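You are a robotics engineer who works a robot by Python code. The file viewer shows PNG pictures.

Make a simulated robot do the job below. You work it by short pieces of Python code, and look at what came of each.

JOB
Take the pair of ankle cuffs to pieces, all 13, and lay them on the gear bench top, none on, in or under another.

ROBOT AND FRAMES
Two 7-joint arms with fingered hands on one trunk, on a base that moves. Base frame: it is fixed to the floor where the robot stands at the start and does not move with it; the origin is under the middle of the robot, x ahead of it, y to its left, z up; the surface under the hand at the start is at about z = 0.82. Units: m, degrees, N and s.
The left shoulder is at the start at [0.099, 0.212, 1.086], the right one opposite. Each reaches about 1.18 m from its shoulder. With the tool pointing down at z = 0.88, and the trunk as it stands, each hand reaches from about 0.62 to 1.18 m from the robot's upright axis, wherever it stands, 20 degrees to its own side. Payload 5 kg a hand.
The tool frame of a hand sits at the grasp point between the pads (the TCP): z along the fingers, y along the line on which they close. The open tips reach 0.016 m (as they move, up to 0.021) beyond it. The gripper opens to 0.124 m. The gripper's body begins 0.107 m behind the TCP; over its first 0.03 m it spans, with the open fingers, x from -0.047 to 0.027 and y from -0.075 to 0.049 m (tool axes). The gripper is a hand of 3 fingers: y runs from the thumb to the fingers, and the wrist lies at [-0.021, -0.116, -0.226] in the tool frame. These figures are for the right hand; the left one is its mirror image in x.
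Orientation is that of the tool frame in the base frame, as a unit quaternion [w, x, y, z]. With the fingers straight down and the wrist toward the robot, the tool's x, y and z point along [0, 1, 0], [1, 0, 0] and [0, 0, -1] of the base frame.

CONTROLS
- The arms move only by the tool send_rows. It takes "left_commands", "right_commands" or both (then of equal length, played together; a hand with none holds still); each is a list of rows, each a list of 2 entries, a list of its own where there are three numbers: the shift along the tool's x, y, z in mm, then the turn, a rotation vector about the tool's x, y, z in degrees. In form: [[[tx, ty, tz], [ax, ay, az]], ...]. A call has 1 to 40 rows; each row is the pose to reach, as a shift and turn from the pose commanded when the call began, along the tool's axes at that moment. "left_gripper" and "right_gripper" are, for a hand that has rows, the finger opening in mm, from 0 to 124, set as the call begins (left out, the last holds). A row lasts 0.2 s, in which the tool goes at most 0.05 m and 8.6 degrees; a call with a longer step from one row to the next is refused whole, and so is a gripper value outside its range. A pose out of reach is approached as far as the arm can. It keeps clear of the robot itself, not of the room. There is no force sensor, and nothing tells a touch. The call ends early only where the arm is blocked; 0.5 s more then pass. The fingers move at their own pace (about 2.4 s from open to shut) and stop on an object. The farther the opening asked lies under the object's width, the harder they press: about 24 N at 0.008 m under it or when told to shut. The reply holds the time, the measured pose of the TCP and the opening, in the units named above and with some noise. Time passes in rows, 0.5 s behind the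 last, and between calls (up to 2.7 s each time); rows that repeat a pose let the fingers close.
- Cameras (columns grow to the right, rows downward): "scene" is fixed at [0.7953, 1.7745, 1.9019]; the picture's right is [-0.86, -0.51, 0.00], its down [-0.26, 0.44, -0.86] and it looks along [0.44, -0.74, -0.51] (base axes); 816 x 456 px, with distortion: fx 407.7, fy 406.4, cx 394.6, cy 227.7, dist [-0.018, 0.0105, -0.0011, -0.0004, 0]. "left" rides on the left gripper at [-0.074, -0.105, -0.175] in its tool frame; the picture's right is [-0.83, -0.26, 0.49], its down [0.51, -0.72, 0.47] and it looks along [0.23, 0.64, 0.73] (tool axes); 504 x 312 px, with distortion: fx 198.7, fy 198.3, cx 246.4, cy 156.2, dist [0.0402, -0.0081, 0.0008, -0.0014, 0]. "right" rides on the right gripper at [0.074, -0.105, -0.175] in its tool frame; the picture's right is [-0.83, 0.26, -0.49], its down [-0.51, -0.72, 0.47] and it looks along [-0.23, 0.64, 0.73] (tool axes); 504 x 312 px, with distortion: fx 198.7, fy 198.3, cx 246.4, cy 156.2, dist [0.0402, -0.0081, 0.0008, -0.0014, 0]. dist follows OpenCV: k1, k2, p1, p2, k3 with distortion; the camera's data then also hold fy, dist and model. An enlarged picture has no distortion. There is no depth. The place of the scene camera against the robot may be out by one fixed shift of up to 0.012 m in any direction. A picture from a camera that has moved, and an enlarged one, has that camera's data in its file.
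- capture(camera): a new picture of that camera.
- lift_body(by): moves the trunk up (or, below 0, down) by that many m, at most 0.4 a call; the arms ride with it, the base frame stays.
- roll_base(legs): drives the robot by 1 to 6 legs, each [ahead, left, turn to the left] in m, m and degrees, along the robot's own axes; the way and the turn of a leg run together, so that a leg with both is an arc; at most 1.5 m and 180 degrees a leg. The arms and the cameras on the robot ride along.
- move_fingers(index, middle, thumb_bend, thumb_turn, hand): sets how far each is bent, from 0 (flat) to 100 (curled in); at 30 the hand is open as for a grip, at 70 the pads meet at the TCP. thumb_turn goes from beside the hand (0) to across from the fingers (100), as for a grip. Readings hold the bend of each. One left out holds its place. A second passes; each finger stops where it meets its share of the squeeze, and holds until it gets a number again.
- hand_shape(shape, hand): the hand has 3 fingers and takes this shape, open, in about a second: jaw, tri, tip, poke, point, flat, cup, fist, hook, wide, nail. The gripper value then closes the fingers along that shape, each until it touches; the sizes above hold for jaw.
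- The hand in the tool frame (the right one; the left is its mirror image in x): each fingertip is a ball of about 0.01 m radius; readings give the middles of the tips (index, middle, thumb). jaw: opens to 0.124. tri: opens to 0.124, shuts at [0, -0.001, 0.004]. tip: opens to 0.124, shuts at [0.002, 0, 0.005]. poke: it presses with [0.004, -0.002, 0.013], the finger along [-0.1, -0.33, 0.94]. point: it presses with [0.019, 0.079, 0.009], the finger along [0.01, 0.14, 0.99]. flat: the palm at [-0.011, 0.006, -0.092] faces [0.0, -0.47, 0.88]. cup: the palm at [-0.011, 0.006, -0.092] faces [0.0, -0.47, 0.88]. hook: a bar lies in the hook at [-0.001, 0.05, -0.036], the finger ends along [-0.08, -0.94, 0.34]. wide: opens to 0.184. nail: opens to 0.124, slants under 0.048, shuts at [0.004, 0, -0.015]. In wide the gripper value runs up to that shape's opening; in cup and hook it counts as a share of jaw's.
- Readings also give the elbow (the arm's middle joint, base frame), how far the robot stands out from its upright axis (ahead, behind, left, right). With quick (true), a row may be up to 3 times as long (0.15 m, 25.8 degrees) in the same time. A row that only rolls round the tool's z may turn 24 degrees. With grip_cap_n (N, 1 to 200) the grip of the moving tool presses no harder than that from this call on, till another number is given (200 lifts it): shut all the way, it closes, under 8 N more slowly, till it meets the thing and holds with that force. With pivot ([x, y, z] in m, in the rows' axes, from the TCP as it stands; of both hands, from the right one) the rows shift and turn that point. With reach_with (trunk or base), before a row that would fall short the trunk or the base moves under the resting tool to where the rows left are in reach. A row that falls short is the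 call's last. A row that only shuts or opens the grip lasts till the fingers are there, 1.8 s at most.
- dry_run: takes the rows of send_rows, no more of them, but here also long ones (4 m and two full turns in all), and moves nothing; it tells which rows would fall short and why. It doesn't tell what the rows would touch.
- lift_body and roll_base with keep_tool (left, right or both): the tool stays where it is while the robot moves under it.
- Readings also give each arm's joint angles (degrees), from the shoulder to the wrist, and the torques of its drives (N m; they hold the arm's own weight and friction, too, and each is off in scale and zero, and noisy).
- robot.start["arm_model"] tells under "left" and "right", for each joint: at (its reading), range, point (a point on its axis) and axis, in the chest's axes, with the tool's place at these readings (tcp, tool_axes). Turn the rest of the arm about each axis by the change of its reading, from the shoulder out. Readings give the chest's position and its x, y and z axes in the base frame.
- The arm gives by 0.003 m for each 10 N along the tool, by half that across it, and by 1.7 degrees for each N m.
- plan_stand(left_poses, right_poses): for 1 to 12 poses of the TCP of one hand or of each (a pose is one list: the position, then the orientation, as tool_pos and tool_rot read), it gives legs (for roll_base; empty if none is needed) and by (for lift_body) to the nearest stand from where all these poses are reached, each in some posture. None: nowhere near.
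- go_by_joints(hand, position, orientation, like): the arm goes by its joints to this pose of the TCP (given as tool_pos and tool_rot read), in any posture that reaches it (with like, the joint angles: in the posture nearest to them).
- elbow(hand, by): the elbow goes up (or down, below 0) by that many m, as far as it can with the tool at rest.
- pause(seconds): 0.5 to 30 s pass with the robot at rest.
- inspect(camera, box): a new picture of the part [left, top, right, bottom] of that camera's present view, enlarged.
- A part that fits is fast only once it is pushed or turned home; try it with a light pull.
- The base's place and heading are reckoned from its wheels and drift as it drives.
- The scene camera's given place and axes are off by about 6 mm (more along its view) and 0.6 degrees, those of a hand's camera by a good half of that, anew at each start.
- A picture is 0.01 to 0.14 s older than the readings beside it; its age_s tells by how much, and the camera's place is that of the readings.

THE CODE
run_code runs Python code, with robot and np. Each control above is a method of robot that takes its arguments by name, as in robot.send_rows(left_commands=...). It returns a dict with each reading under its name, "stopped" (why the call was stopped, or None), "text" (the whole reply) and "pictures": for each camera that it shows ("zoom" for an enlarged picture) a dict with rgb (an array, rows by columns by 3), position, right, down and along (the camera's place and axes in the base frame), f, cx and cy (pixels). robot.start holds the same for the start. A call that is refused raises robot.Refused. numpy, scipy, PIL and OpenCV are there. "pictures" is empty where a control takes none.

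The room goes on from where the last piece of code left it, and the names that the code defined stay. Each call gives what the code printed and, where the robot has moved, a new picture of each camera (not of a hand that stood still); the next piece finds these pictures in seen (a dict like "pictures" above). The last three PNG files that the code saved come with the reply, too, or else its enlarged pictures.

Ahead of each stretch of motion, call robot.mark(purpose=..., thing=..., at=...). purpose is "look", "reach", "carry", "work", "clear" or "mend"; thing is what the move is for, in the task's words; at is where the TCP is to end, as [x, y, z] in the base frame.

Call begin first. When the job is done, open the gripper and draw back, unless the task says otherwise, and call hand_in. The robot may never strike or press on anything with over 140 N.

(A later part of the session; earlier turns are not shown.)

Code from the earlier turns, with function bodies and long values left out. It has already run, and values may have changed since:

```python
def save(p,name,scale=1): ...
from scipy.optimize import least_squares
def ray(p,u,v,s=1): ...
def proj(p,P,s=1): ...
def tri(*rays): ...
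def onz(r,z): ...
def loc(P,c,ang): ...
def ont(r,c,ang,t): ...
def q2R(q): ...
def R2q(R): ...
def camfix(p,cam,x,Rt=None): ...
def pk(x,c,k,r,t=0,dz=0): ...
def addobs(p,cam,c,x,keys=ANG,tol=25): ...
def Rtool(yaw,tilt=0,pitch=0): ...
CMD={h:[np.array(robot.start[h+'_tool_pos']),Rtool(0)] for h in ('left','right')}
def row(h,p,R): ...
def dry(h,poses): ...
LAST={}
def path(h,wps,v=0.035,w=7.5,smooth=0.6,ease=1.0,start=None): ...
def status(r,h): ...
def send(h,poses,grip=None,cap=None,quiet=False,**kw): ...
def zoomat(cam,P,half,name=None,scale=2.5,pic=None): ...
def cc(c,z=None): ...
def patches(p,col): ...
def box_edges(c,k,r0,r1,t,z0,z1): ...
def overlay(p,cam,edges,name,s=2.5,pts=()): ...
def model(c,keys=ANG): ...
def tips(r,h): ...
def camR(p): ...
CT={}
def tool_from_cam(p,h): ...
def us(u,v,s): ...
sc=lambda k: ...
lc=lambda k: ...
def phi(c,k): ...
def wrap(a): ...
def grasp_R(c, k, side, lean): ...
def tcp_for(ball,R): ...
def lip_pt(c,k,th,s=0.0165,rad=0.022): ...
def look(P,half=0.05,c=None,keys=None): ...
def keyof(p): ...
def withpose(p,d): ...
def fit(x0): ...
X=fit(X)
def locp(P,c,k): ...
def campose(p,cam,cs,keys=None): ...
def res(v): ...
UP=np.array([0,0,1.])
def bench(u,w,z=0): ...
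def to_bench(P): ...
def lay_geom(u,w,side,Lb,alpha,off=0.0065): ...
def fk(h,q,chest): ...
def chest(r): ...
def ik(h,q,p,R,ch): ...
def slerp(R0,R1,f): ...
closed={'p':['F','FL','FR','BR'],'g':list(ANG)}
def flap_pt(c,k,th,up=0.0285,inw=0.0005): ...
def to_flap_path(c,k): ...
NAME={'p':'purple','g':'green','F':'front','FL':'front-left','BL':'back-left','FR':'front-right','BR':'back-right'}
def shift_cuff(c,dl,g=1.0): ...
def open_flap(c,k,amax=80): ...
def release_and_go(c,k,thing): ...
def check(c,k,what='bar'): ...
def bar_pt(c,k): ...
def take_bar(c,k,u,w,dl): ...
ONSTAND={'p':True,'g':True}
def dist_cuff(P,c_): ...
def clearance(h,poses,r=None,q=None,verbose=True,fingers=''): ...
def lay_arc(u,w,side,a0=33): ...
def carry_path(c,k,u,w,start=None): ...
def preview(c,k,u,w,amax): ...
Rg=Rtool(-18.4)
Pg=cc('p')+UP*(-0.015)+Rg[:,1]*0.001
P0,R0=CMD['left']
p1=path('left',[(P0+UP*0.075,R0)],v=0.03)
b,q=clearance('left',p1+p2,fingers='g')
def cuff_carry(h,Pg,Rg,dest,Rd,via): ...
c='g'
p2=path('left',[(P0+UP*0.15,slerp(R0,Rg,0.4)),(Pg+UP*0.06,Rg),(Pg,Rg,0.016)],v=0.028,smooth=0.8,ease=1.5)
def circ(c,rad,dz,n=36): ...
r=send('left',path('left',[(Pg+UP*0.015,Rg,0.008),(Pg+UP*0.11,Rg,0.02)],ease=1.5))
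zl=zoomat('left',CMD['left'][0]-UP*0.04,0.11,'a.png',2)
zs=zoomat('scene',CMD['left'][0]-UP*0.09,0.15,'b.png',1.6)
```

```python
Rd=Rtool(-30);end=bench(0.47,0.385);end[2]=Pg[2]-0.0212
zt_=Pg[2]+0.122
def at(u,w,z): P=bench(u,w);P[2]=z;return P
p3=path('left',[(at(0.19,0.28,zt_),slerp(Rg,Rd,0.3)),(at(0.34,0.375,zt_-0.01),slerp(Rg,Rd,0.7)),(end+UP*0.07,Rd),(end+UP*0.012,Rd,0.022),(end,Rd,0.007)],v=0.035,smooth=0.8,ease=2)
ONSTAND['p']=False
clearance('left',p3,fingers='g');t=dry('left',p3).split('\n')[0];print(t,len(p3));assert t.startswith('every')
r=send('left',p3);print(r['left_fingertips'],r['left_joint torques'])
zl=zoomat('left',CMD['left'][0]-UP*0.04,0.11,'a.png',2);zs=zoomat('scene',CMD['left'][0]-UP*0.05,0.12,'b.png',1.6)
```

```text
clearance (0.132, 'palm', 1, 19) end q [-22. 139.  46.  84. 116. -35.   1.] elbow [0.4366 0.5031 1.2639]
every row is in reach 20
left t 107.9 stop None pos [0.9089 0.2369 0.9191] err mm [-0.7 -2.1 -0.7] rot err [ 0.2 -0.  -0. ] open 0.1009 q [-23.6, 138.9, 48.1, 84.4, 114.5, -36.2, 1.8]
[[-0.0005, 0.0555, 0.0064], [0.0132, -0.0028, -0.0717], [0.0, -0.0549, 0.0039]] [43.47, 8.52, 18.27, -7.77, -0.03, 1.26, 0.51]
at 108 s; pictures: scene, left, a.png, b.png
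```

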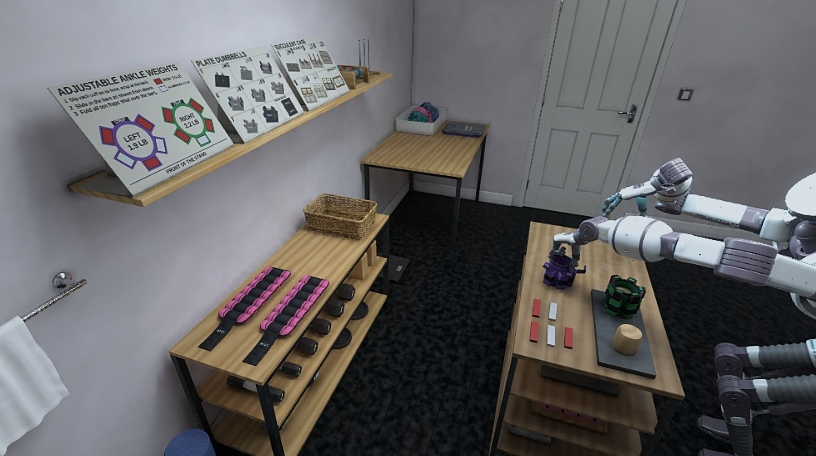

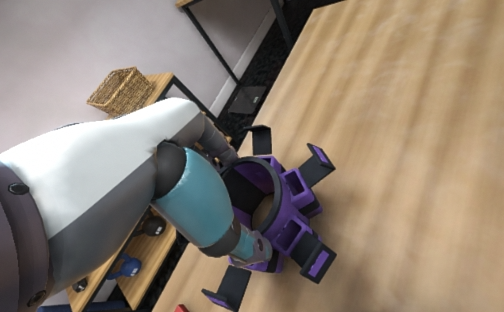

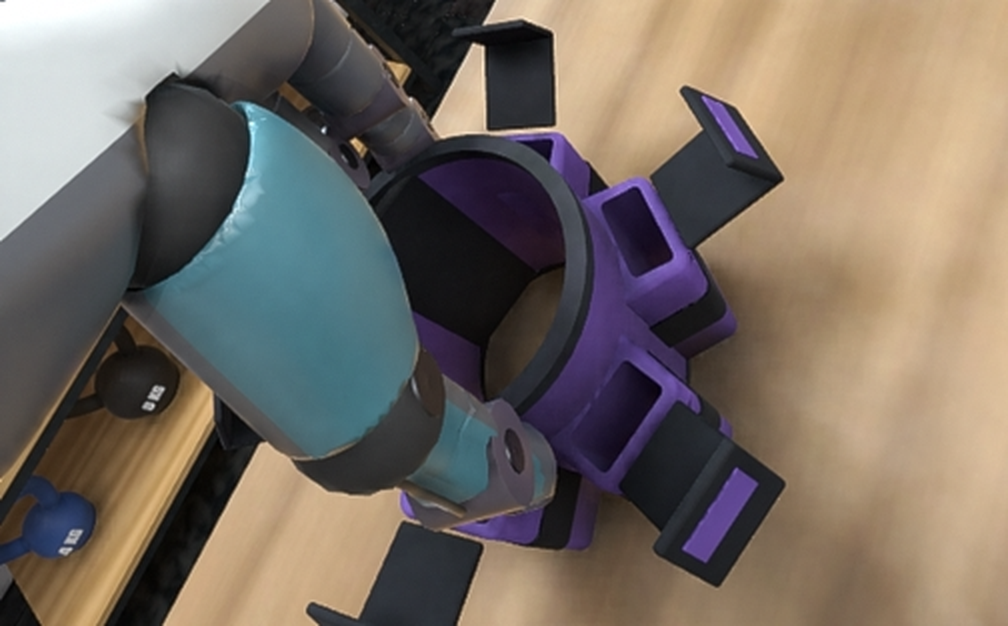

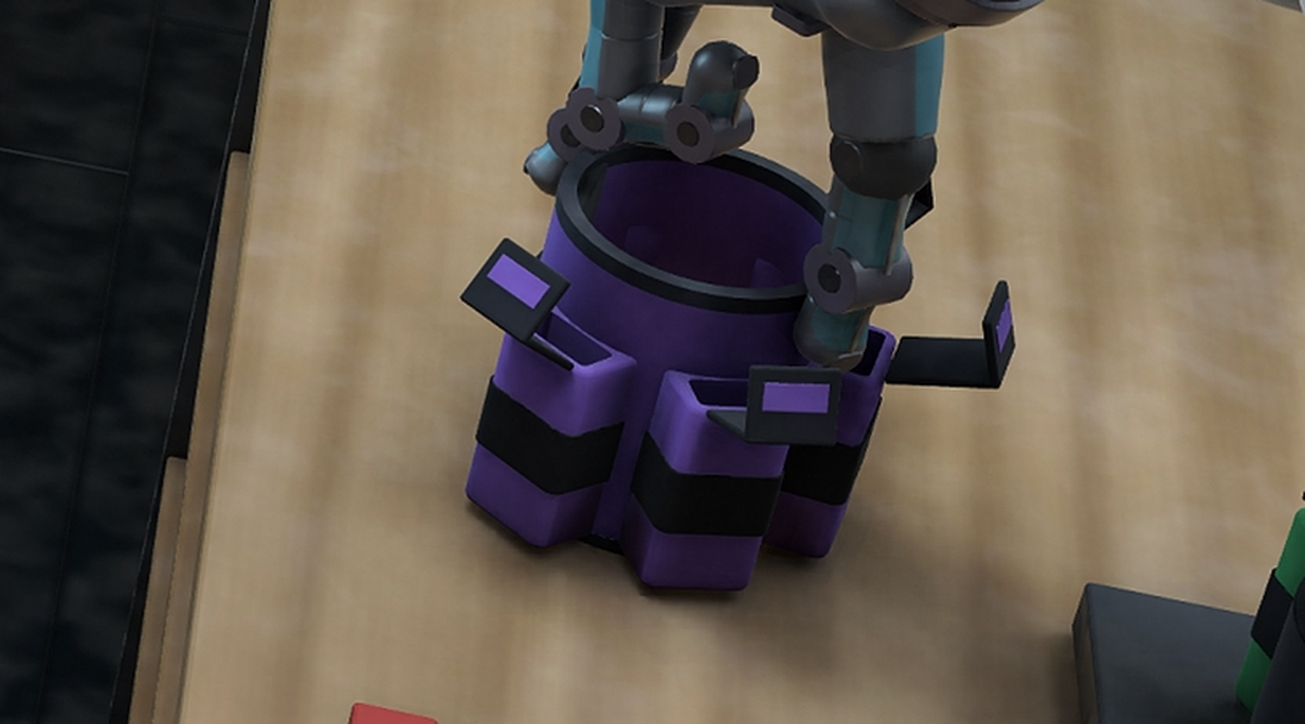

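```python
CYL=[(end[:2].copy(),0.10,0.936),(X[3:5].copy(),0.042,0.924)]
def clearance(h,poses,r=None,q=None,verbose=True,fingers=''):
    r=r or LAST['r'];ch=chest(r);q=r[h+'_joint angles'] if q is None else q;best=(9,)
    sx=1 if h=='left' else -1
    for i,(p,R) in enumerate(poses):
        q=ik(h,q,p,R,ch);pts=fk(h,q,ch)[2]
        T=lambda v:p+R@(np.array(v)*[sx,1,1])
        S=[('fore',pts[3]+(pts[5]-pts[3])*f,0.075 if f<.75 else 0.055) for f in np.linspace(0,1,9)]
        S+=[('cam',T([-0.074,-0.105,-0.18]),0.025),('palm',T([0.01,-0.06,-0.135]),0.04),('palm2',T([0.008,0.01,-0.11]),0.035),('flange',T([0.018,-0.085,-0.175]),0.04)]
        Fg=[('thDIP',T([0,-0.04,-0.018]),0.012),('thmid',T([0,-0.046,-0.04]),0.012),('thMCP',T([0,-0.05,-0.063]),0.016),('ixDIP',T([0,0.035,-0.016]),0.011),('ixPIP',T([0,0.042,-0.045]),0.012),('midPIP',T([0.022,0.033,-0.045]),0.012)]
        for n,P,rad in S+Fg:
            ds=[dist_cuff(P,'g')-rad if ONSTAND['g'] and (rad>0.02 or 'g' in fingers) else 9]
            b=to_bench(P);ds.append(np.linalg.norm([max(0,-b[0],b[0]-0.965),max(0,-b[1],b[1]-0.516),max(0,b[2])])-rad if rad>0.02 else 9)
            ds+=[np.hypot(max(0,np.linalg.norm(P[:2]-cy)-rr),max(0,P[2]-zz))-rad for cy,rr,zz in CYL]
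            if min(ds)<best[0]: best=(round(float(min(ds)),3),n,int(np.argmin(ds)),i)
    if verbose: print('clearance',best,'end q',np.round(q),'elbow',pts[3])
    return best,q
c,k='g','BL';LEAN=35
R=grasp_R(c,k,1,LEAN);P=tcp_for(flap_pt(c,k,0),R);pre=P+UP*0.03-R[:,2]*0.012
P0,R0=CMD['left']
p1=path('left',[(P0+UP*0.012,R0,0.012),(P0+UP*0.06,R0)],v=0.03)
m=P0*0.4+pre*0.6;m[2]=1.02
p2=path('left',[(m,slerp(R0,R,0.7)),(pre,R),(P,R,0.014)],v=0.03,w=7,smooth=0.8,ease=1.5,start=p1[-1])
b,q=clearance('left',p2);b2,q=clearance('left',carry_path(c,k,0.25,0.338,start=(tcp_for(bar_pt(c,k),R),R)),q=q)
t=dry('left',p1+p2).split('\n')[0];print(t,len(p2));assert t.startswith('every') and b[0]>0.01
robot.mark(purpose='clear',thing='purple cuff',at=list(p1[-1][0]))
r=send('left',[tuple(CMD['left'])]*3+p1,grip=118)
robot.mark(purpose='reach',thing='back-left flap of the green cuff',at=list(P))
r=send('left',p2,grip=42)
dl=check(c,k,'flap')
```

```text
clearance (0.052, 'ixDIP', 2, 0) end q [-14. 100.  50. 103. 131. -50.  -0.] elbow [0.1951 0.6793 1.1386]
clearance (0.024, 'cam', 0, 20) end q [-19. 127.  38. 101.  64. -52.  67.] elbow [0.3663 0.58   1.2407]
every row is in reach 14
left t 110.9 stop None pos [0.9091 0.2393 0.9774] err mm [-0.5  0.3 -2.4] rot err [ 0.2 -0.  -0. ] open 0.1114 q [-20.5, 138.8, 50.2, 82.9, 116.8, -41.6, 0.3]
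left t 114.3 stop None pos [0.6854 0.3877 0.9506] err mm [-0.5  0.7 -2.1] rot err [-0.1  0.   0.1] open 0.0427 q [-13.7, 99.4, 49.2, 102.7, 130.9, -50.3, -0.4]
cuff shift by scene []
tips r,t,dz [array([ 63.9, -29.4,  -8.5]), array([66.2, 33.2, -7.7])]
tool - wanted [-1.   0.9 -1.5]
at 114 s; pictures: scene, left, a.png, b.png
```

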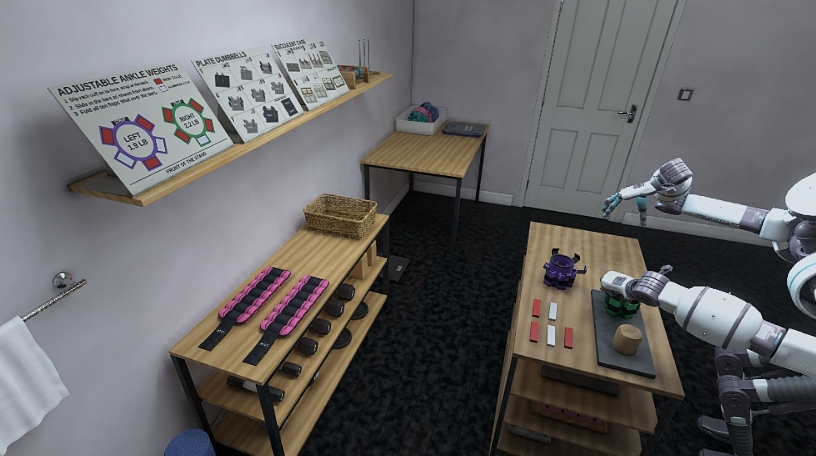

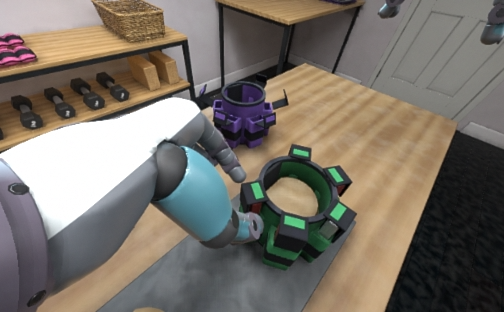

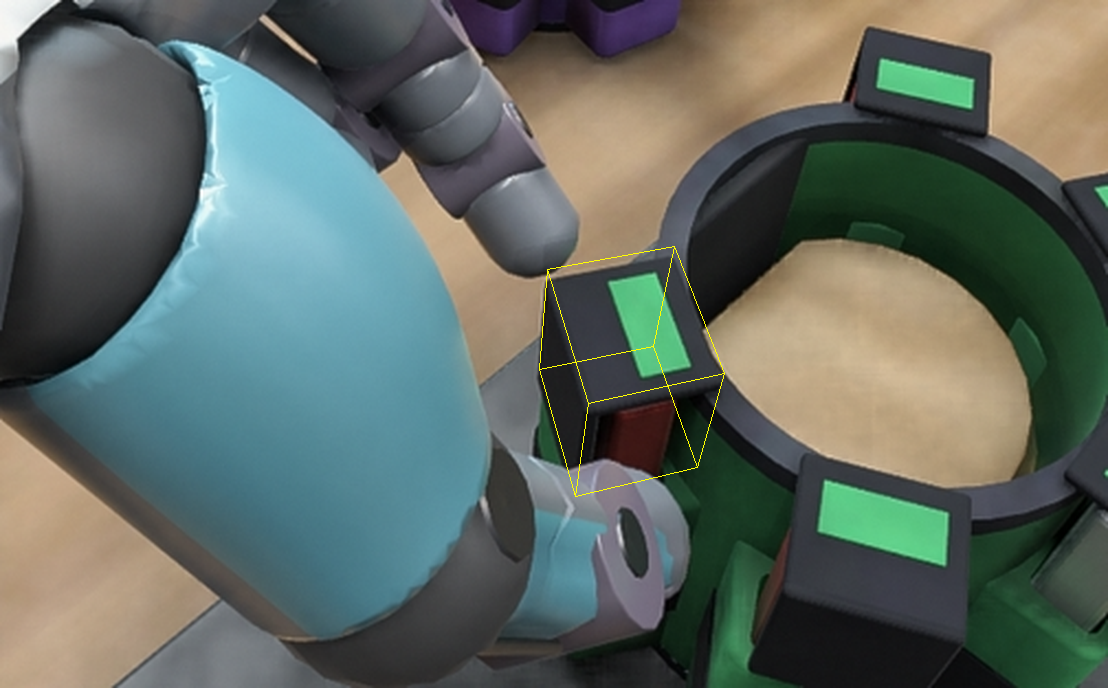

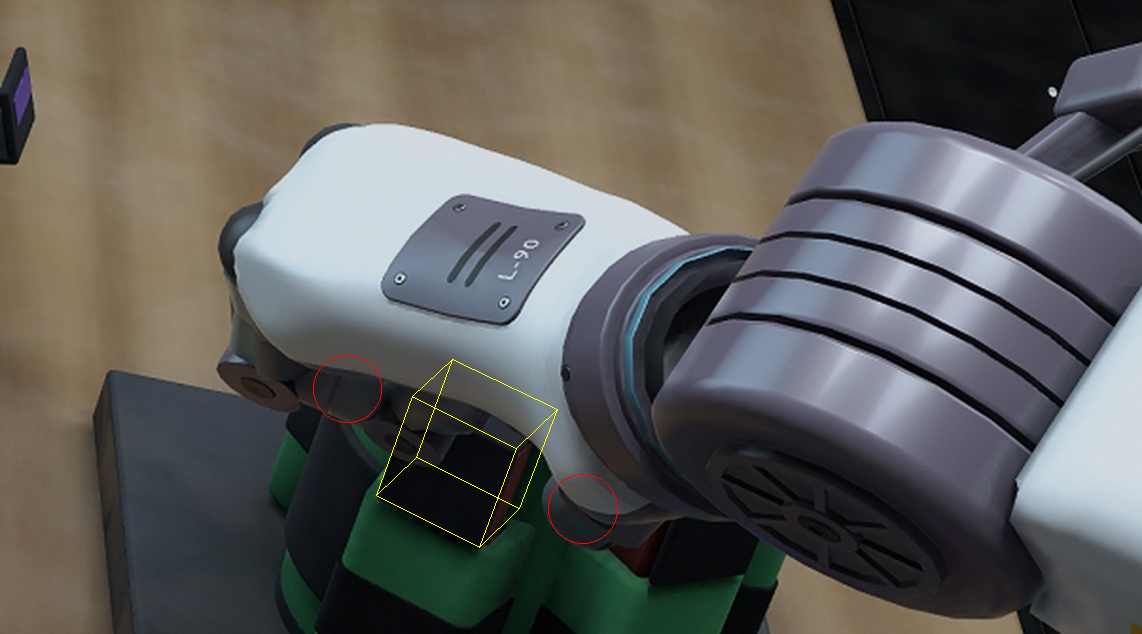

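```python
r=open_flap(c,k,76)
dl=check(c,k)
z1=zoomat('left',cc(c),0.085);d=campose(z1,'left',{c:closed[c]});tp,tR=tool_from_cam(withpose(z1,d),'left')
print('by hand camera',[np.round(locp(tp+tR@np.array(LAST['r']['left_fingertips'][i]),c,k),1) for i in (0,2)])
dl=tp-tcp_for(bar_pt(c,k),CMD['left'][1]);print(dl*1000)
```

```text
pinch 0.0255
left t 117.5 stop None pos [0.6948 0.4147 0.9328] err mm [0.1 1.1 1.2] rot err [-0.1 -0.   0.2] open 0.0252 q [-15.9, 99.8, 48.5, 98.9, 134.0, -50.5, -6.1]
elbow [0.1981, 0.6775, 1.1358]
left t 120.2 stop None pos [0.6817 0.3768 0.9364] err mm [-0.9 -0.2 -2.3] rot err [-0.2  0.3  0.1] open 0.0399 q [-13.9, 99.5, 47.8, 104.3, 130.2, -48.0, -0.1]
cuff shift by scene []
tips r,t,dz [array([ 52.7, -27.9, -22.4]), array([ 54.2,  32.4, -22. ])]
tool - wanted [-1.4 -0.2 -1.8]
4 obs; nuis [ 0.6 -0.1  0.7] res [ 0.1  -0.03 -0.07  0.06 -0.13 -0.08  0.1   0.04]
by hand camera [array([ 52.5, -28. , -21. ]), array([ 54.1,  32.3, -20.7])]
[-1.2856 -0.4129 -0.4949]
at 120 s; pictures: scene, left, a.png, b.png
```

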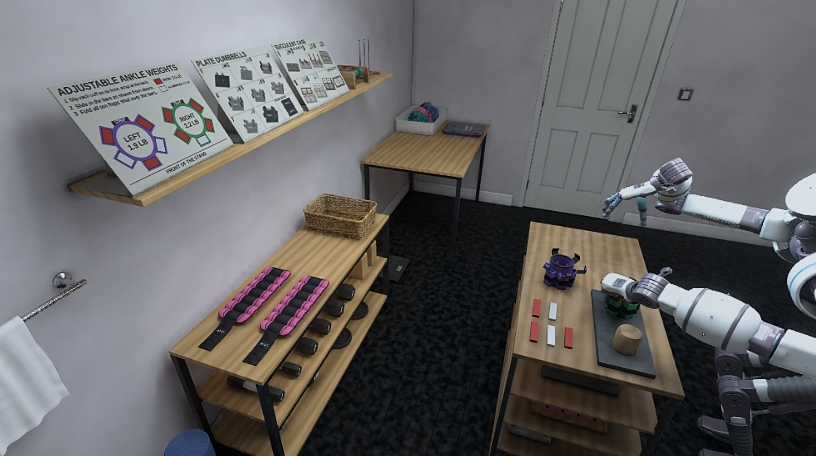

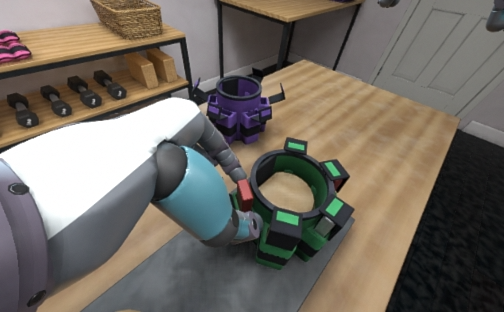

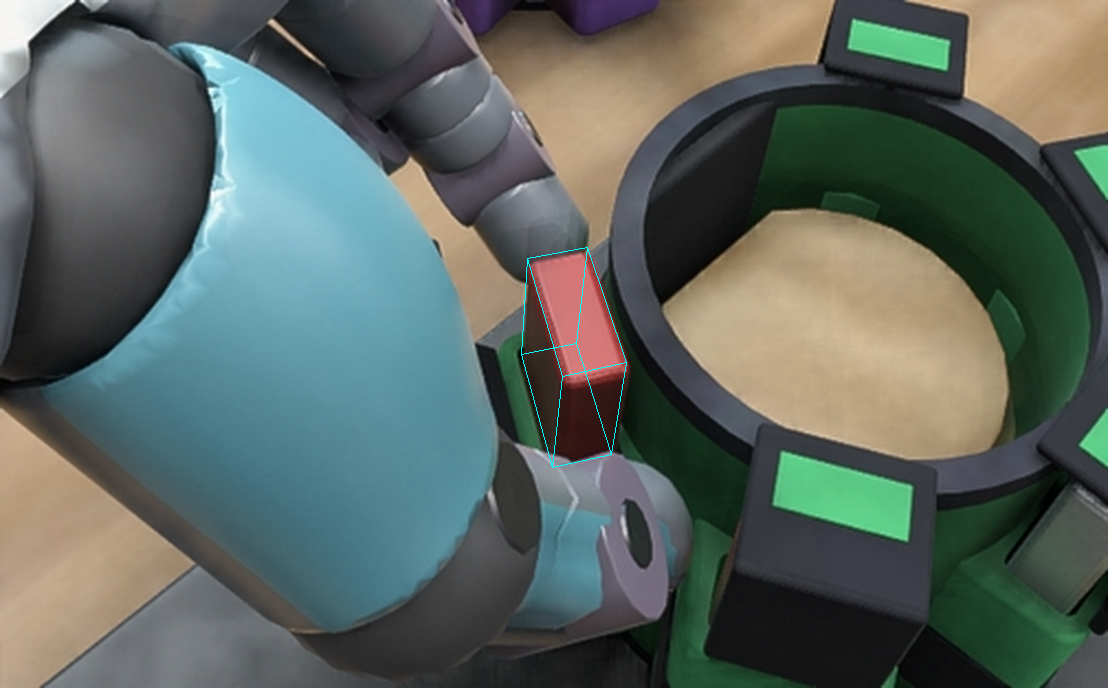

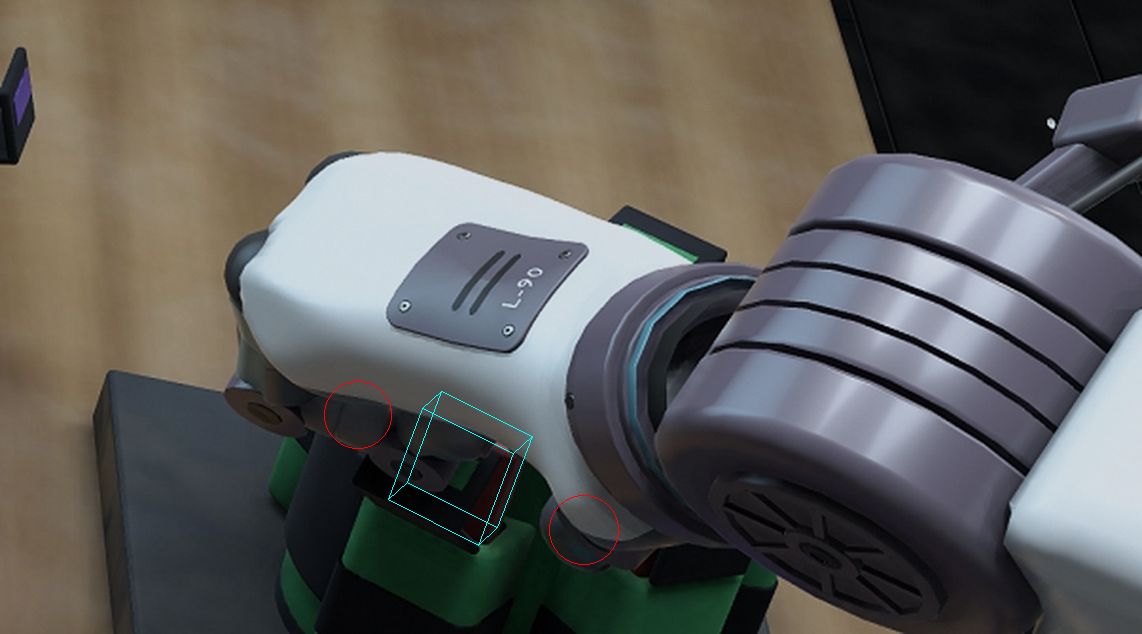

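```python
dl=dl-(pk(X,c,k,0.0012)-pk(X,c,k,0))
r=take_bar(c,k,0.25,0.338,dl)
```

```text
clearance (0.024, 'cam', 0, 20) end q [-18. 128.  36. 101.  65. -51.  67.] elbow [0.3674 0.5765 1.2468]
every row is in reach
pinch 0.0231 [[-0.0034, 0.0209, 0.0056], [0.0119, -0.004, -0.0633], [-0.0004, -0.0193, 0.003]]
left t 126.5 stop None pos [0.8245 0.4141 0.8376] err mm [-0.9 -1.4  1.5] rot err [-0.1  0.1  0.2] open 0.0214 q [-18.4, 127.3, 37.5, 101.8, 64.4, -51.9, 67.0]
elbow [0.3631, 0.5772, 1.2431] [[-0.0015, 0.018, 0.0045], [0.012, -0.0021, -0.0713], [-0.0007, -0.0183, 0.0034]]
at 127 s; pictures: scene, left, b.png
```

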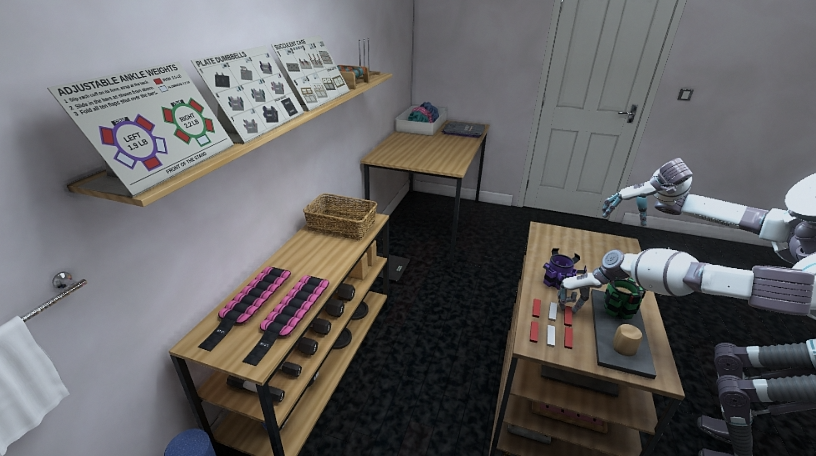

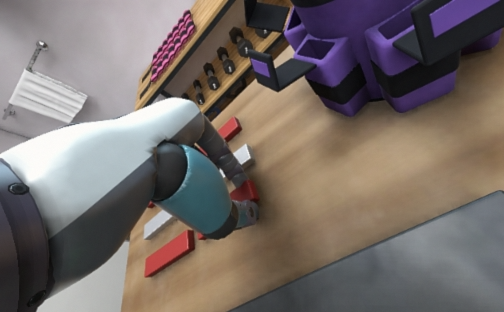

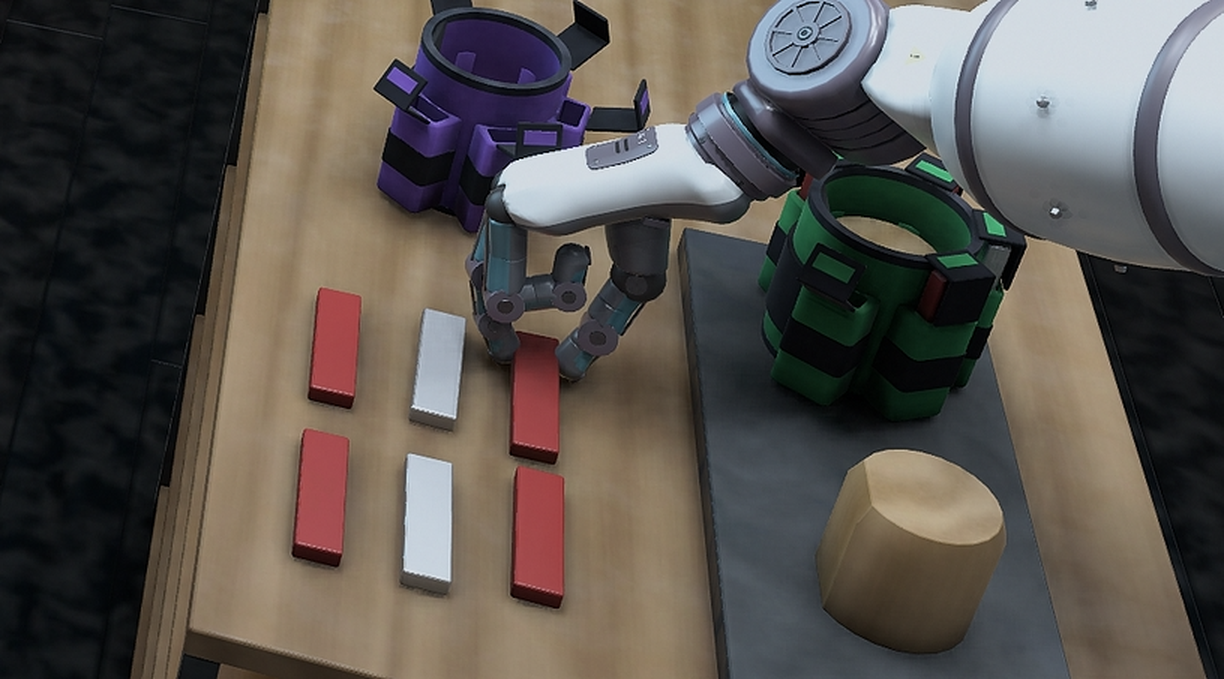

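```python
P0,R0=CMD['left'];home=np.array([0.50,0.67,1.12]);Rh=Rtool(0)
pth=path('left',[(P0+UP*0.025,R0,0.02),(P0+UP*0.12+np.array([-0.005,0.02,0]),slerp(R0,Rh,0.3)),(np.array([0.72,0.53,1.07]),slerp(R0,Rh,0.7)),(home,Rh)],v=0.042,smooth=0.9,ease=2)
b,_=clearance('left',pth,fingers='g');t=dry('left',pth).split('\n')[0];print(t,len(pth));assert t.startswith('every') and b[0]>0.01
robot.mark(purpose='clear',thing='back-left bar of the green cuff',at=list(home))
r=send('left',[tuple(CMD['left'])]*2+pth,grip=35)
print(r['right_tool_pos'],r['right_tool_rot'],r['right_joint angles'])
zs=zoomat('scene',bench(0.35,0.27,0.05),0.26,'b.png',1.6)
```

```text
clearance (0.026, 'palm', 0, 0) end q [  29.   76.   57.  105.   84. -105.    4.] elbow [0.1063 0.6836 1.0005]
every row is in reach 17
left t 131.6 stop None pos [0.498  0.6715 1.1198] err mm [-2.   1.5 -0.2] rot err [-0.1 -0.1  0. ] open 0.0324 q [28.0, 75.7, 58.5, 105.7, 83.5, -104.6, 3.6]
[0.7314, 0.0185, 1.0745] [-0.001, 0.708, 0.707, 0.0] [117.6, 21.3, -52.5, 108.4, 52.0, -114.9, 64.1]
at 132 s; pictures: scene, left, b.png
```

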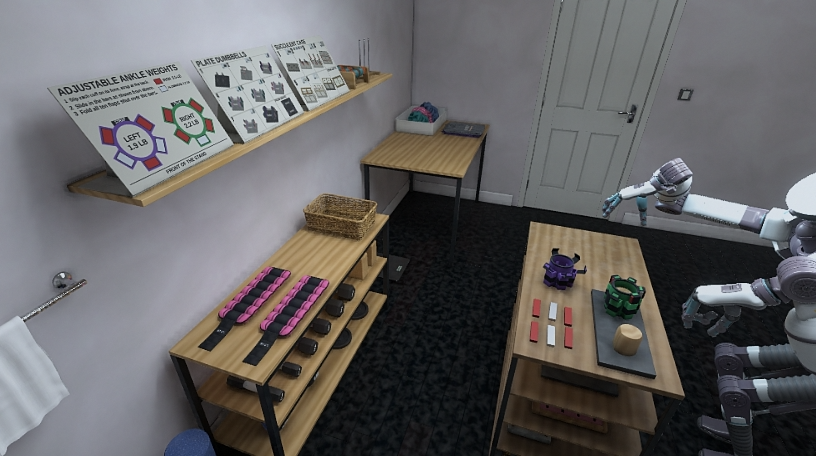

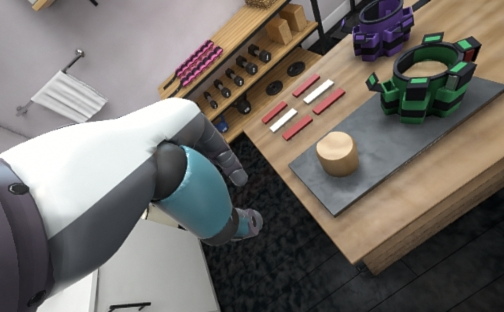

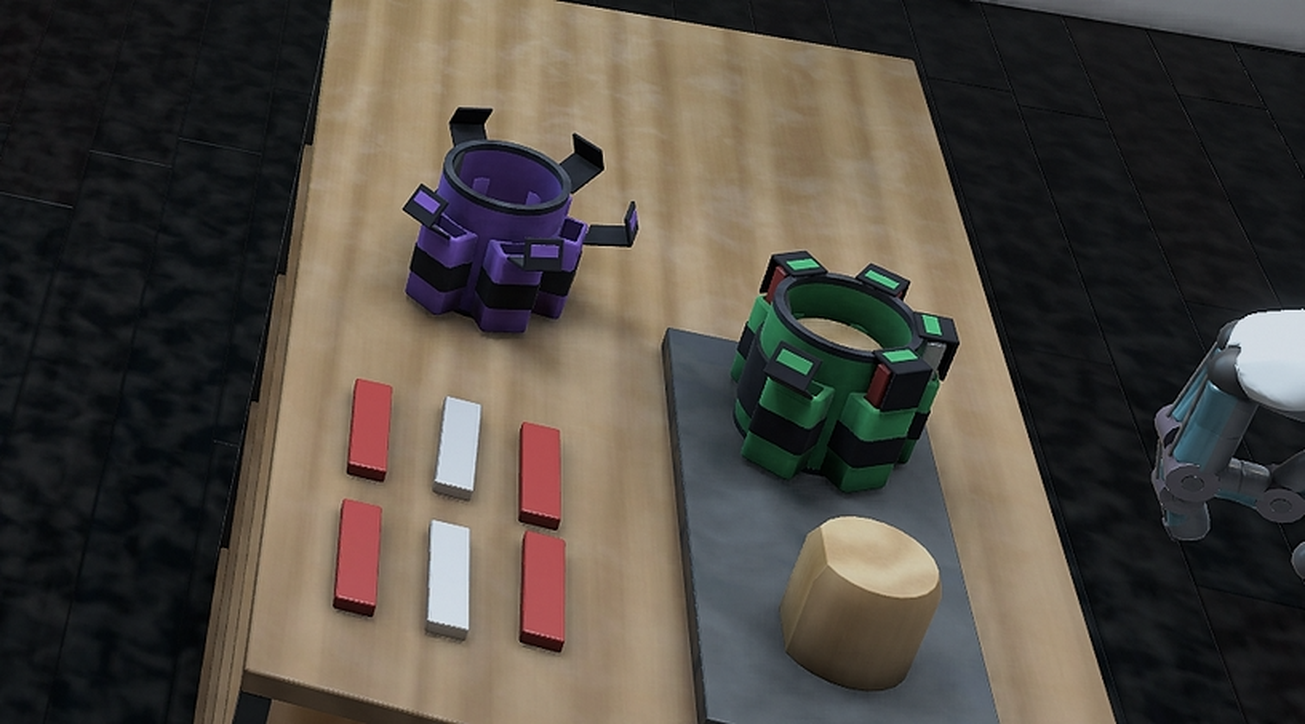

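```python
H='right';BALL=np.array([0.001,0,0.004]);LEAN=35
SIDE={'BL':1,'FL':1,'F':1,'FR':-1,'BR':-1}
CT['right']=(np.array([0.074,-0.105,-0.175]),CT['right'][1])
def to_flap_path(c,k):
    R=grasp_R(c,k,SIDE[k],LEAN);P=tcp_for(flap_pt(c,k,0),R)
    P0,R0=CMD[H];pre=P+UP*0.03-R[:,2]*0.012
    a=P0+UP*0.06;b=P0*0.7+pre*0.3;b[2]=1.0;m=P0*0.25+pre*0.75;m[2]=1.012
    return path(H,[(P0+UP*0.025,R0,0.02),(a+(b-a)*0.1,slerp(R0,R,0.1)),(b,slerp(R0,R,0.45)),(m,slerp(R0,R,0.85)),(pre,R),(P,R,0.016)],v=0.04,w=8,smooth=0.7,ease=1.5)
def release_and_go(c,k,thing):
    pth=to_flap_path(c,k)
    b,_=clearance(H,pth);t=dry(H,pth).split('\n')[0];print(t,len(pth))
    assert b[0]>0.008 and t.startswith('every')
    robot.mark(purpose='clear',thing=thing,at=list(CMD[H][0]+UP*0.06))
    send(H,[tuple(CMD[H])],grip=35,quiet=True)
    robot.mark(purpose='reach',thing=NAME[k]+' flap of the '+NAME[c]+' cuff',at=list(pth[-1][0]))
    return send(H,pth,grip=42)
def open_flap(c,k,amax=78):
    R=CMD[H][1]
    robot.mark(purpose='work',thing=NAME[k]+' flap of the '+NAME[c]+' cuff',at=list(tcp_for(flap_pt(c,k,amax),R)))
    r=send(H,[tuple(CMD[H])],grip=0,cap=8,quiet=True);print('pinch',r[H+'_opening'])
    assert 0.019<r[H+'_opening']<0.031
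    r=send(H,[(tcp_for(flap_pt(c,k,th),R),R) for th in np.array([.08,.27,.5,.73,.92,1])*amax]);print('elbow',r[H+'_elbow'])
    closed[c].remove(k)
    assert r[H+'_opening']>0.018
    P=tcp_for(bar_pt(c,k),R)
    robot.mark(purpose='reach',thing=NAME[k]+' bar of the '+NAME[c]+' cuff',at=list(P))
    return send(H,[tuple(CMD[H])]*2+path(H,[(P,R)],v=0.015),grip=39)
def carry_path(c,k,u,w,start=None):
    side=SIDE[k];P0,R0=start or CMD[H]
    arc=lay_arc(u,w,side);Pt,Rl=arc[0][:2]
    top=P0+UP*0.118
    mid=top*0.35+Pt*0.65;mid[2]=top[2]-0.005
    return path(H,[(P0+UP*0.015,R0,0.014),(P0+UP*0.085,R0,0.03),(top,R0,0.03),(mid,slerp(R0,Rl,0.72)),(Pt+UP*0.04,Rl)]+[(arc[0][0],arc[0][1],0.022)]+arc[1:],v=0.042,w=8,smooth=0.5,ease=1.5,start=(P0,R0))
def take_bar(c,k,u,w,dl):
    P,R=CMD[H];corr=-np.r_[dl[:2],0]
    rows=[(P+corr,R)]*6 if np.linalg.norm(corr)>0.0018 else [(P,R)]
    pth=carry_path(c,k,u,w,start=rows[-1])
    b,_=clearance(H,pth);t=dry(H,pth).split('\n')[0];print(t,len(pth))
    assert b[0]>0.008 and t.startswith('every')
    r=send(H,rows,grip=0,cap=20,quiet=True);print('pinch',r[H+'_opening'],r[H+'_fingertips'])
    assert 0.018<r[H+'_opening']<0.027
    robot.mark(purpose='carry',thing=NAME[k]+' bar of the '+NAME[c]+' cuff',at=list(pth[-1][0]))
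    r=send(H,pth);print('elbow',r[H+'_elbow'],r[H+'_fingertips'])
    zoomat('scene',bench(0.6,0.3,0.04),0.22,'b.png',1.5)
    return r
def check(c,k,what='bar'):
    zs=zoomat('scene',cc(c),0.085);q=camfix(zs,'scene',X);ps=patches(zs,c);D=[]
    for kk in closed[c]:
        P=pk(X,c,kk,X[7]);uv=proj(q,P)[0]
        for a,n in ps:
            if np.linalg.norm(a-uv)<12 and n>200: D.append(onz(ray(q,*a),X[6])-P)
    print('cuff shift by scene',np.round(np.array(D)*1000,1).tolist())
    if D: shift_cuff(c,-np.median(D,0))
    zl=zoomat(H,CMD[H][0],0.06);zo=zoomat('left',cc(c),0.075)
    tp,tR=tool_from_cam(zl,H);tp=(tp+np.array(LAST['r'][H+'_tool_pos']))/2
    T=[tp+tR@np.array(LAST['r'][H+'_fingertips'][i]) for i in (0,2)]
    print('tips r,t,dz',[np.round(locp(t,c,k),1) for t in T])
    R=CMD[H][1];want=tcp_for(bar_pt(c,k) if what=='bar' else flap_pt(c,k,0),R)
    dl=tp-want;print('tool - wanted',np.round(dl*1000,1))
    E=[('cyan',box_edges(c,k,0.0485,0.0595,0.012,-0.038,-0.0065))] if what=='bar' else [('yellow',box_edges(c,k,0.0418,0.0658,0.0137,-0.034,0))]
    TT=[(t,0.009) for t in T]
    overlay(zl,H,E,'a.png',2.2,TT);overlay(zs,'scene',E,'b.png',1.4,TT);overlay(zo,'left',E,'c.png',2,TT)
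    return dl
c,k='g','BR'
R=grasp_R(c,k,SIDE[k],LEAN);P=tcp_for(flap_pt(c,k,0),R);pre=P+UP*0.03-R[:,2]*0.012
P0,R0=CMD[H];m=P0*0.25+pre*0.75;m[2]=1.025
pth=path(H,[(m,slerp(R0,R,0.85)),(pre,R),(P,R,0.014)],v=0.03,w=7,smooth=0.8,ease=1.5)
b,q=clearance(H,pth);t=dry(H,pth).split('\n')[0];print(t,len(pth));assert t.startswith('every') and b[0]>0.01
clearance(H,carry_path(c,k,0.81,0.395,start=(tcp_for(bar_pt(c,k),R),R)),q=q)
robot.mark(purpose='reach',thing='back-right flap of the green cuff',at=list(P))
robot.hand_shape(shape='tip',hand='right')
r=send(H,pth,grip=42);print(r['right_fingertips'],r['right_elbow'])
dl=check(c,k,'flap')
```

```text
clearance (0.025, 'fore', 1, 13) end q [ 97.   5. -46.  92.  67. -78.  37.] elbow [ 0.5305 -0.2311  0.8802]
every row is in reach 14
clearance (0.023, 'fore', 1, 0) end q [107.  21. -61.  74.  39. -78.  30.] elbow [ 0.5397 -0.3514  0.9602]
right t 135.8 stop None pos [0.7105 0.273  0.9526] err mm [ 1.1  0.7 -0.1] rot err [0.1 0.1 0.3] open 0.0398 q [103.2, 9.9, -54.4, 92.1, 73.5, -71.3, 39.9]
[[0.0013, 0.0297, 0.005], [-0.0131, -0.0037, -0.0576], [0.0007, -0.0325, 0.004]] [0.5463, -0.2652, 0.9203]
cuff shift by scene [[0.0, 0.6, -0.0], [0.1, 0.6, 0.0], [0.0, 0.5, 0.0]]
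tips r,t,dz [array([64.4, 30.8, -6.9]), array([ 65.4, -31.4,  -6.3])]
tool - wanted [ 1.3  0.2 -0.2]
at 136 s; pictures: scene, right, a.png, b.png, c.png
```

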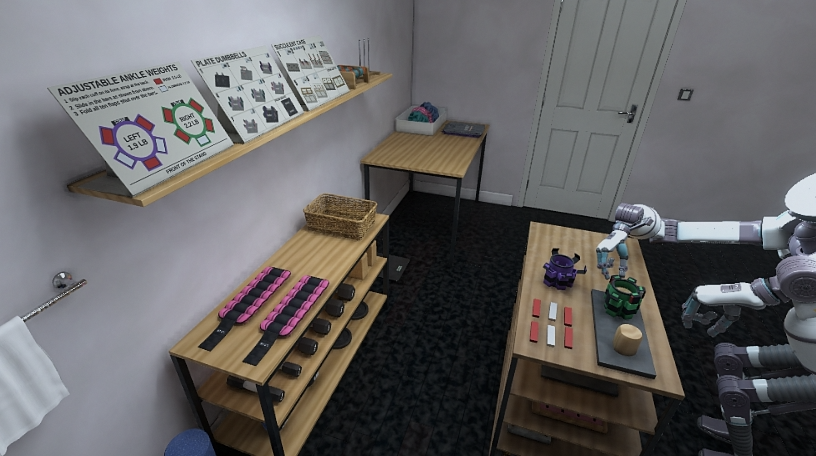

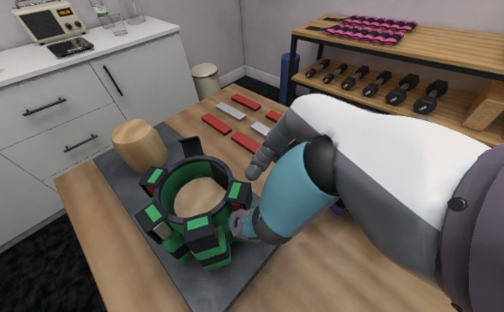

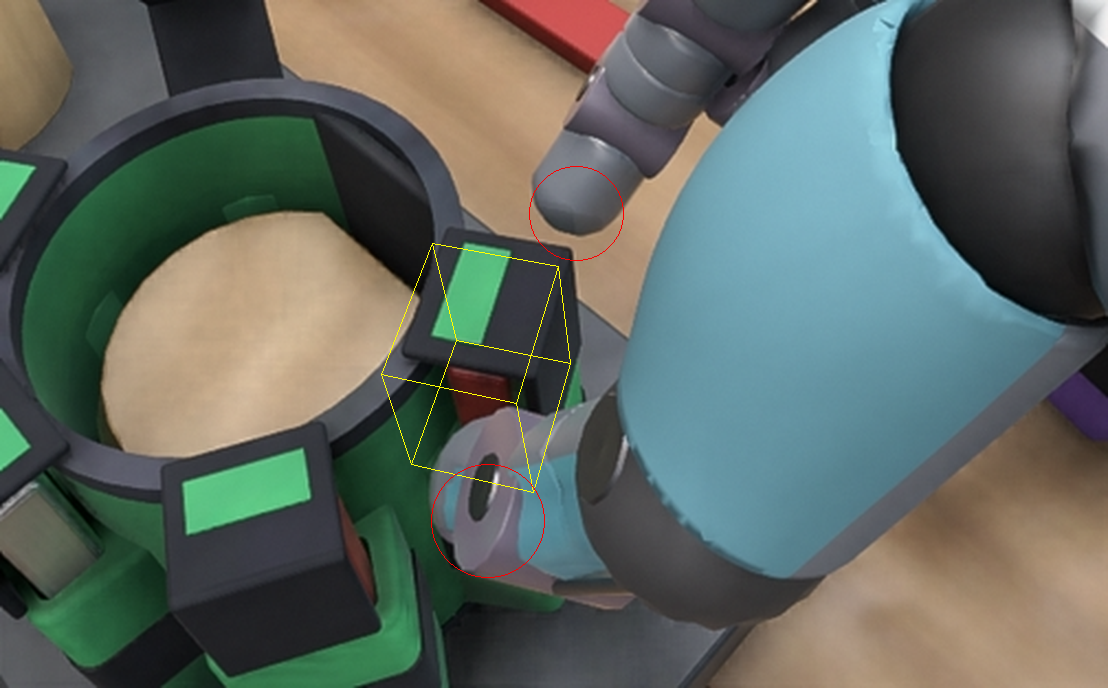

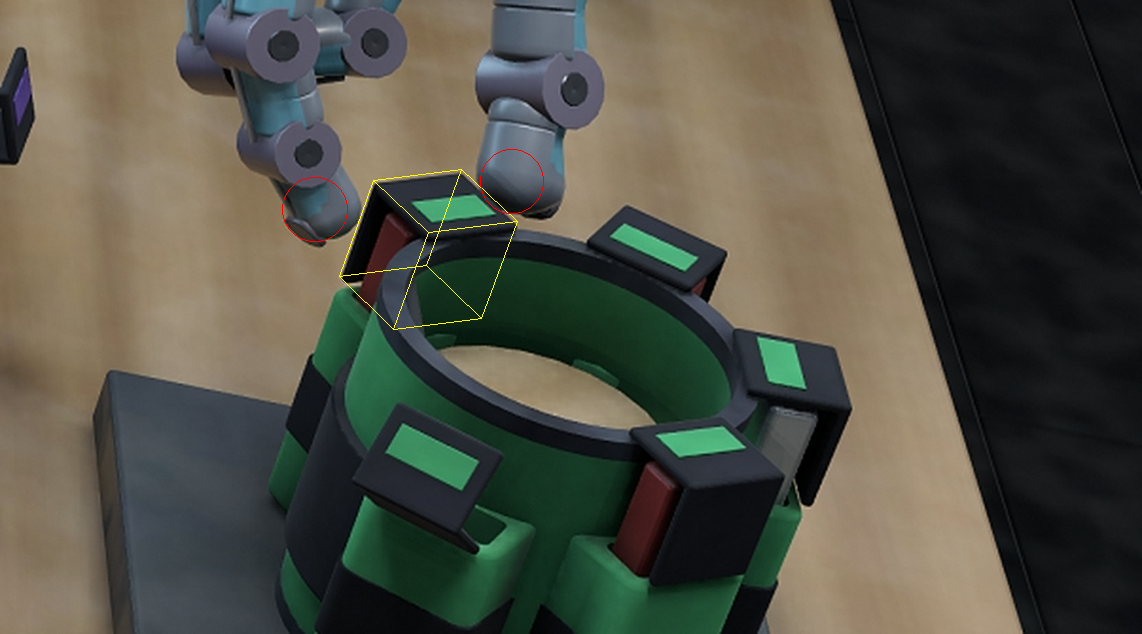

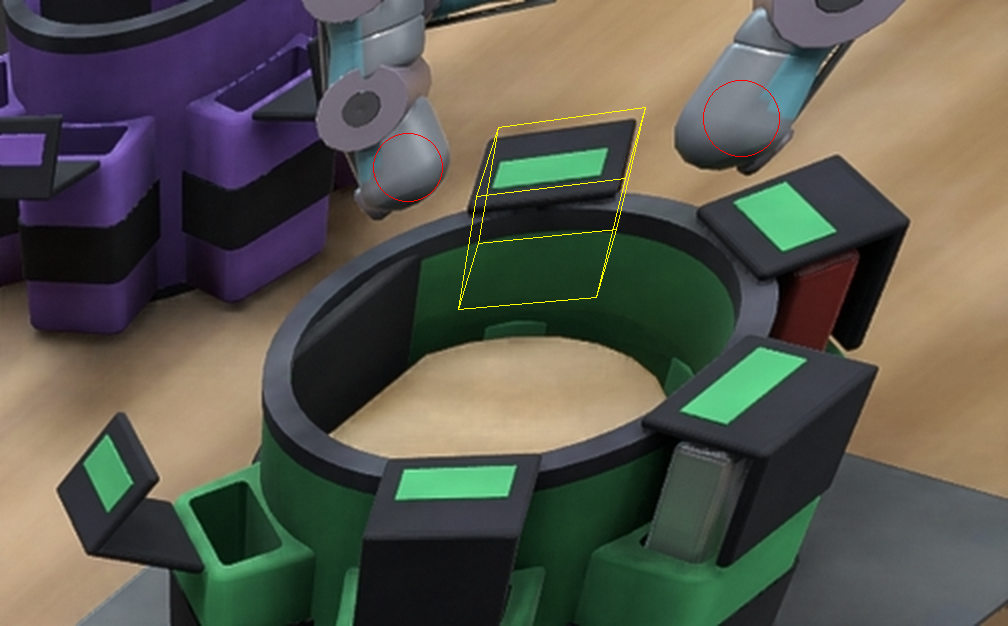

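```python
z1=zoomat('right',cc(c),0.08);ps=patches(z1,'g');O=[]
for kk in closed['g']:
    Pp=pk(X,'g',kk,X[7]);uv=proj(z1,Pp)[0];j=np.argmin([np.linalg.norm(a-uv) for a,b in ps])
    if np.linalg.norm(ps[j][0]-uv)<25: O.append((Pp,ps[j][0]))
def res(d):
    x=X.copy();x[20:26]=d;q=camfix(z1,'right',x)
    return np.concatenate([(proj(q,Pp)[0]-uv)/z1['f']*0.2/0.0004 for Pp,uv in O]+[d[:3]/.003,d[3:]/np.radians(.3)])
s=least_squares(res,np.zeros(6),x_scale=.01);X[20:26]=s.x;print(len(O),s.x[:3]*1000,np.degrees(s.x[3:]),np.round(s.fun,1))
R=CMD[H][1]
b,_=clearance(H,[(tcp_for(flap_pt(c,k,th),R),R) for th in (0,40,78)]+[(tcp_for(bar_pt(c,k),R),R)]);assert b[0]>0.015
r=open_flap(c,k)
dl=check(c,k)
```

```text
4 [-2.7117  2.3595 -5.279 ] [-0.1464 -0.0296  0.2118] [-0.7 -0.2  0.6 -0.2 -0.4  0.4  0.5  0.  -0.9  0.8 -1.8 -0.5 -0.1  0.7]
clearance (0.022, 'midPIP', 2, 2) end q [102.  10. -55.  93.  72. -70.  40.] elbow [ 0.5429 -0.2628  0.9112]
pinch 0.024
right t 138.9 stop None pos [0.7303 0.2508 0.9313] err mm [ 2.1 -0.9  0.6] rot err [0.  0.2 0.3] open 0.0231 q [101.6, 11.5, -53.8, 90.6, 74.5, -70.6, 36.1]
elbow [0.5385, -0.2779, 0.9093]
right t 141.6 stop None pos [0.7023 0.2811 0.9385] err mm [-0.1  0.4 -0.2] rot err [0.1 0.  0.3] open 0.0387 q [102.3, 9.7, -55.5, 92.8, 72.3, -70.3, 40.6]
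cuff shift by scene [[0.0, 0.0, 0.0], [0.5, -0.2, 0.0], [-0.4, -0.4, 0.0]]
tips r,t,dz [array([ 53. ,  29.7, -21.4]), array([ 54.5, -30.9, -20.9])]
tool - wanted [ 0.   0.7 -0.8]
at 142 s; pictures: scene, right, a.png, b.png, c.png
```

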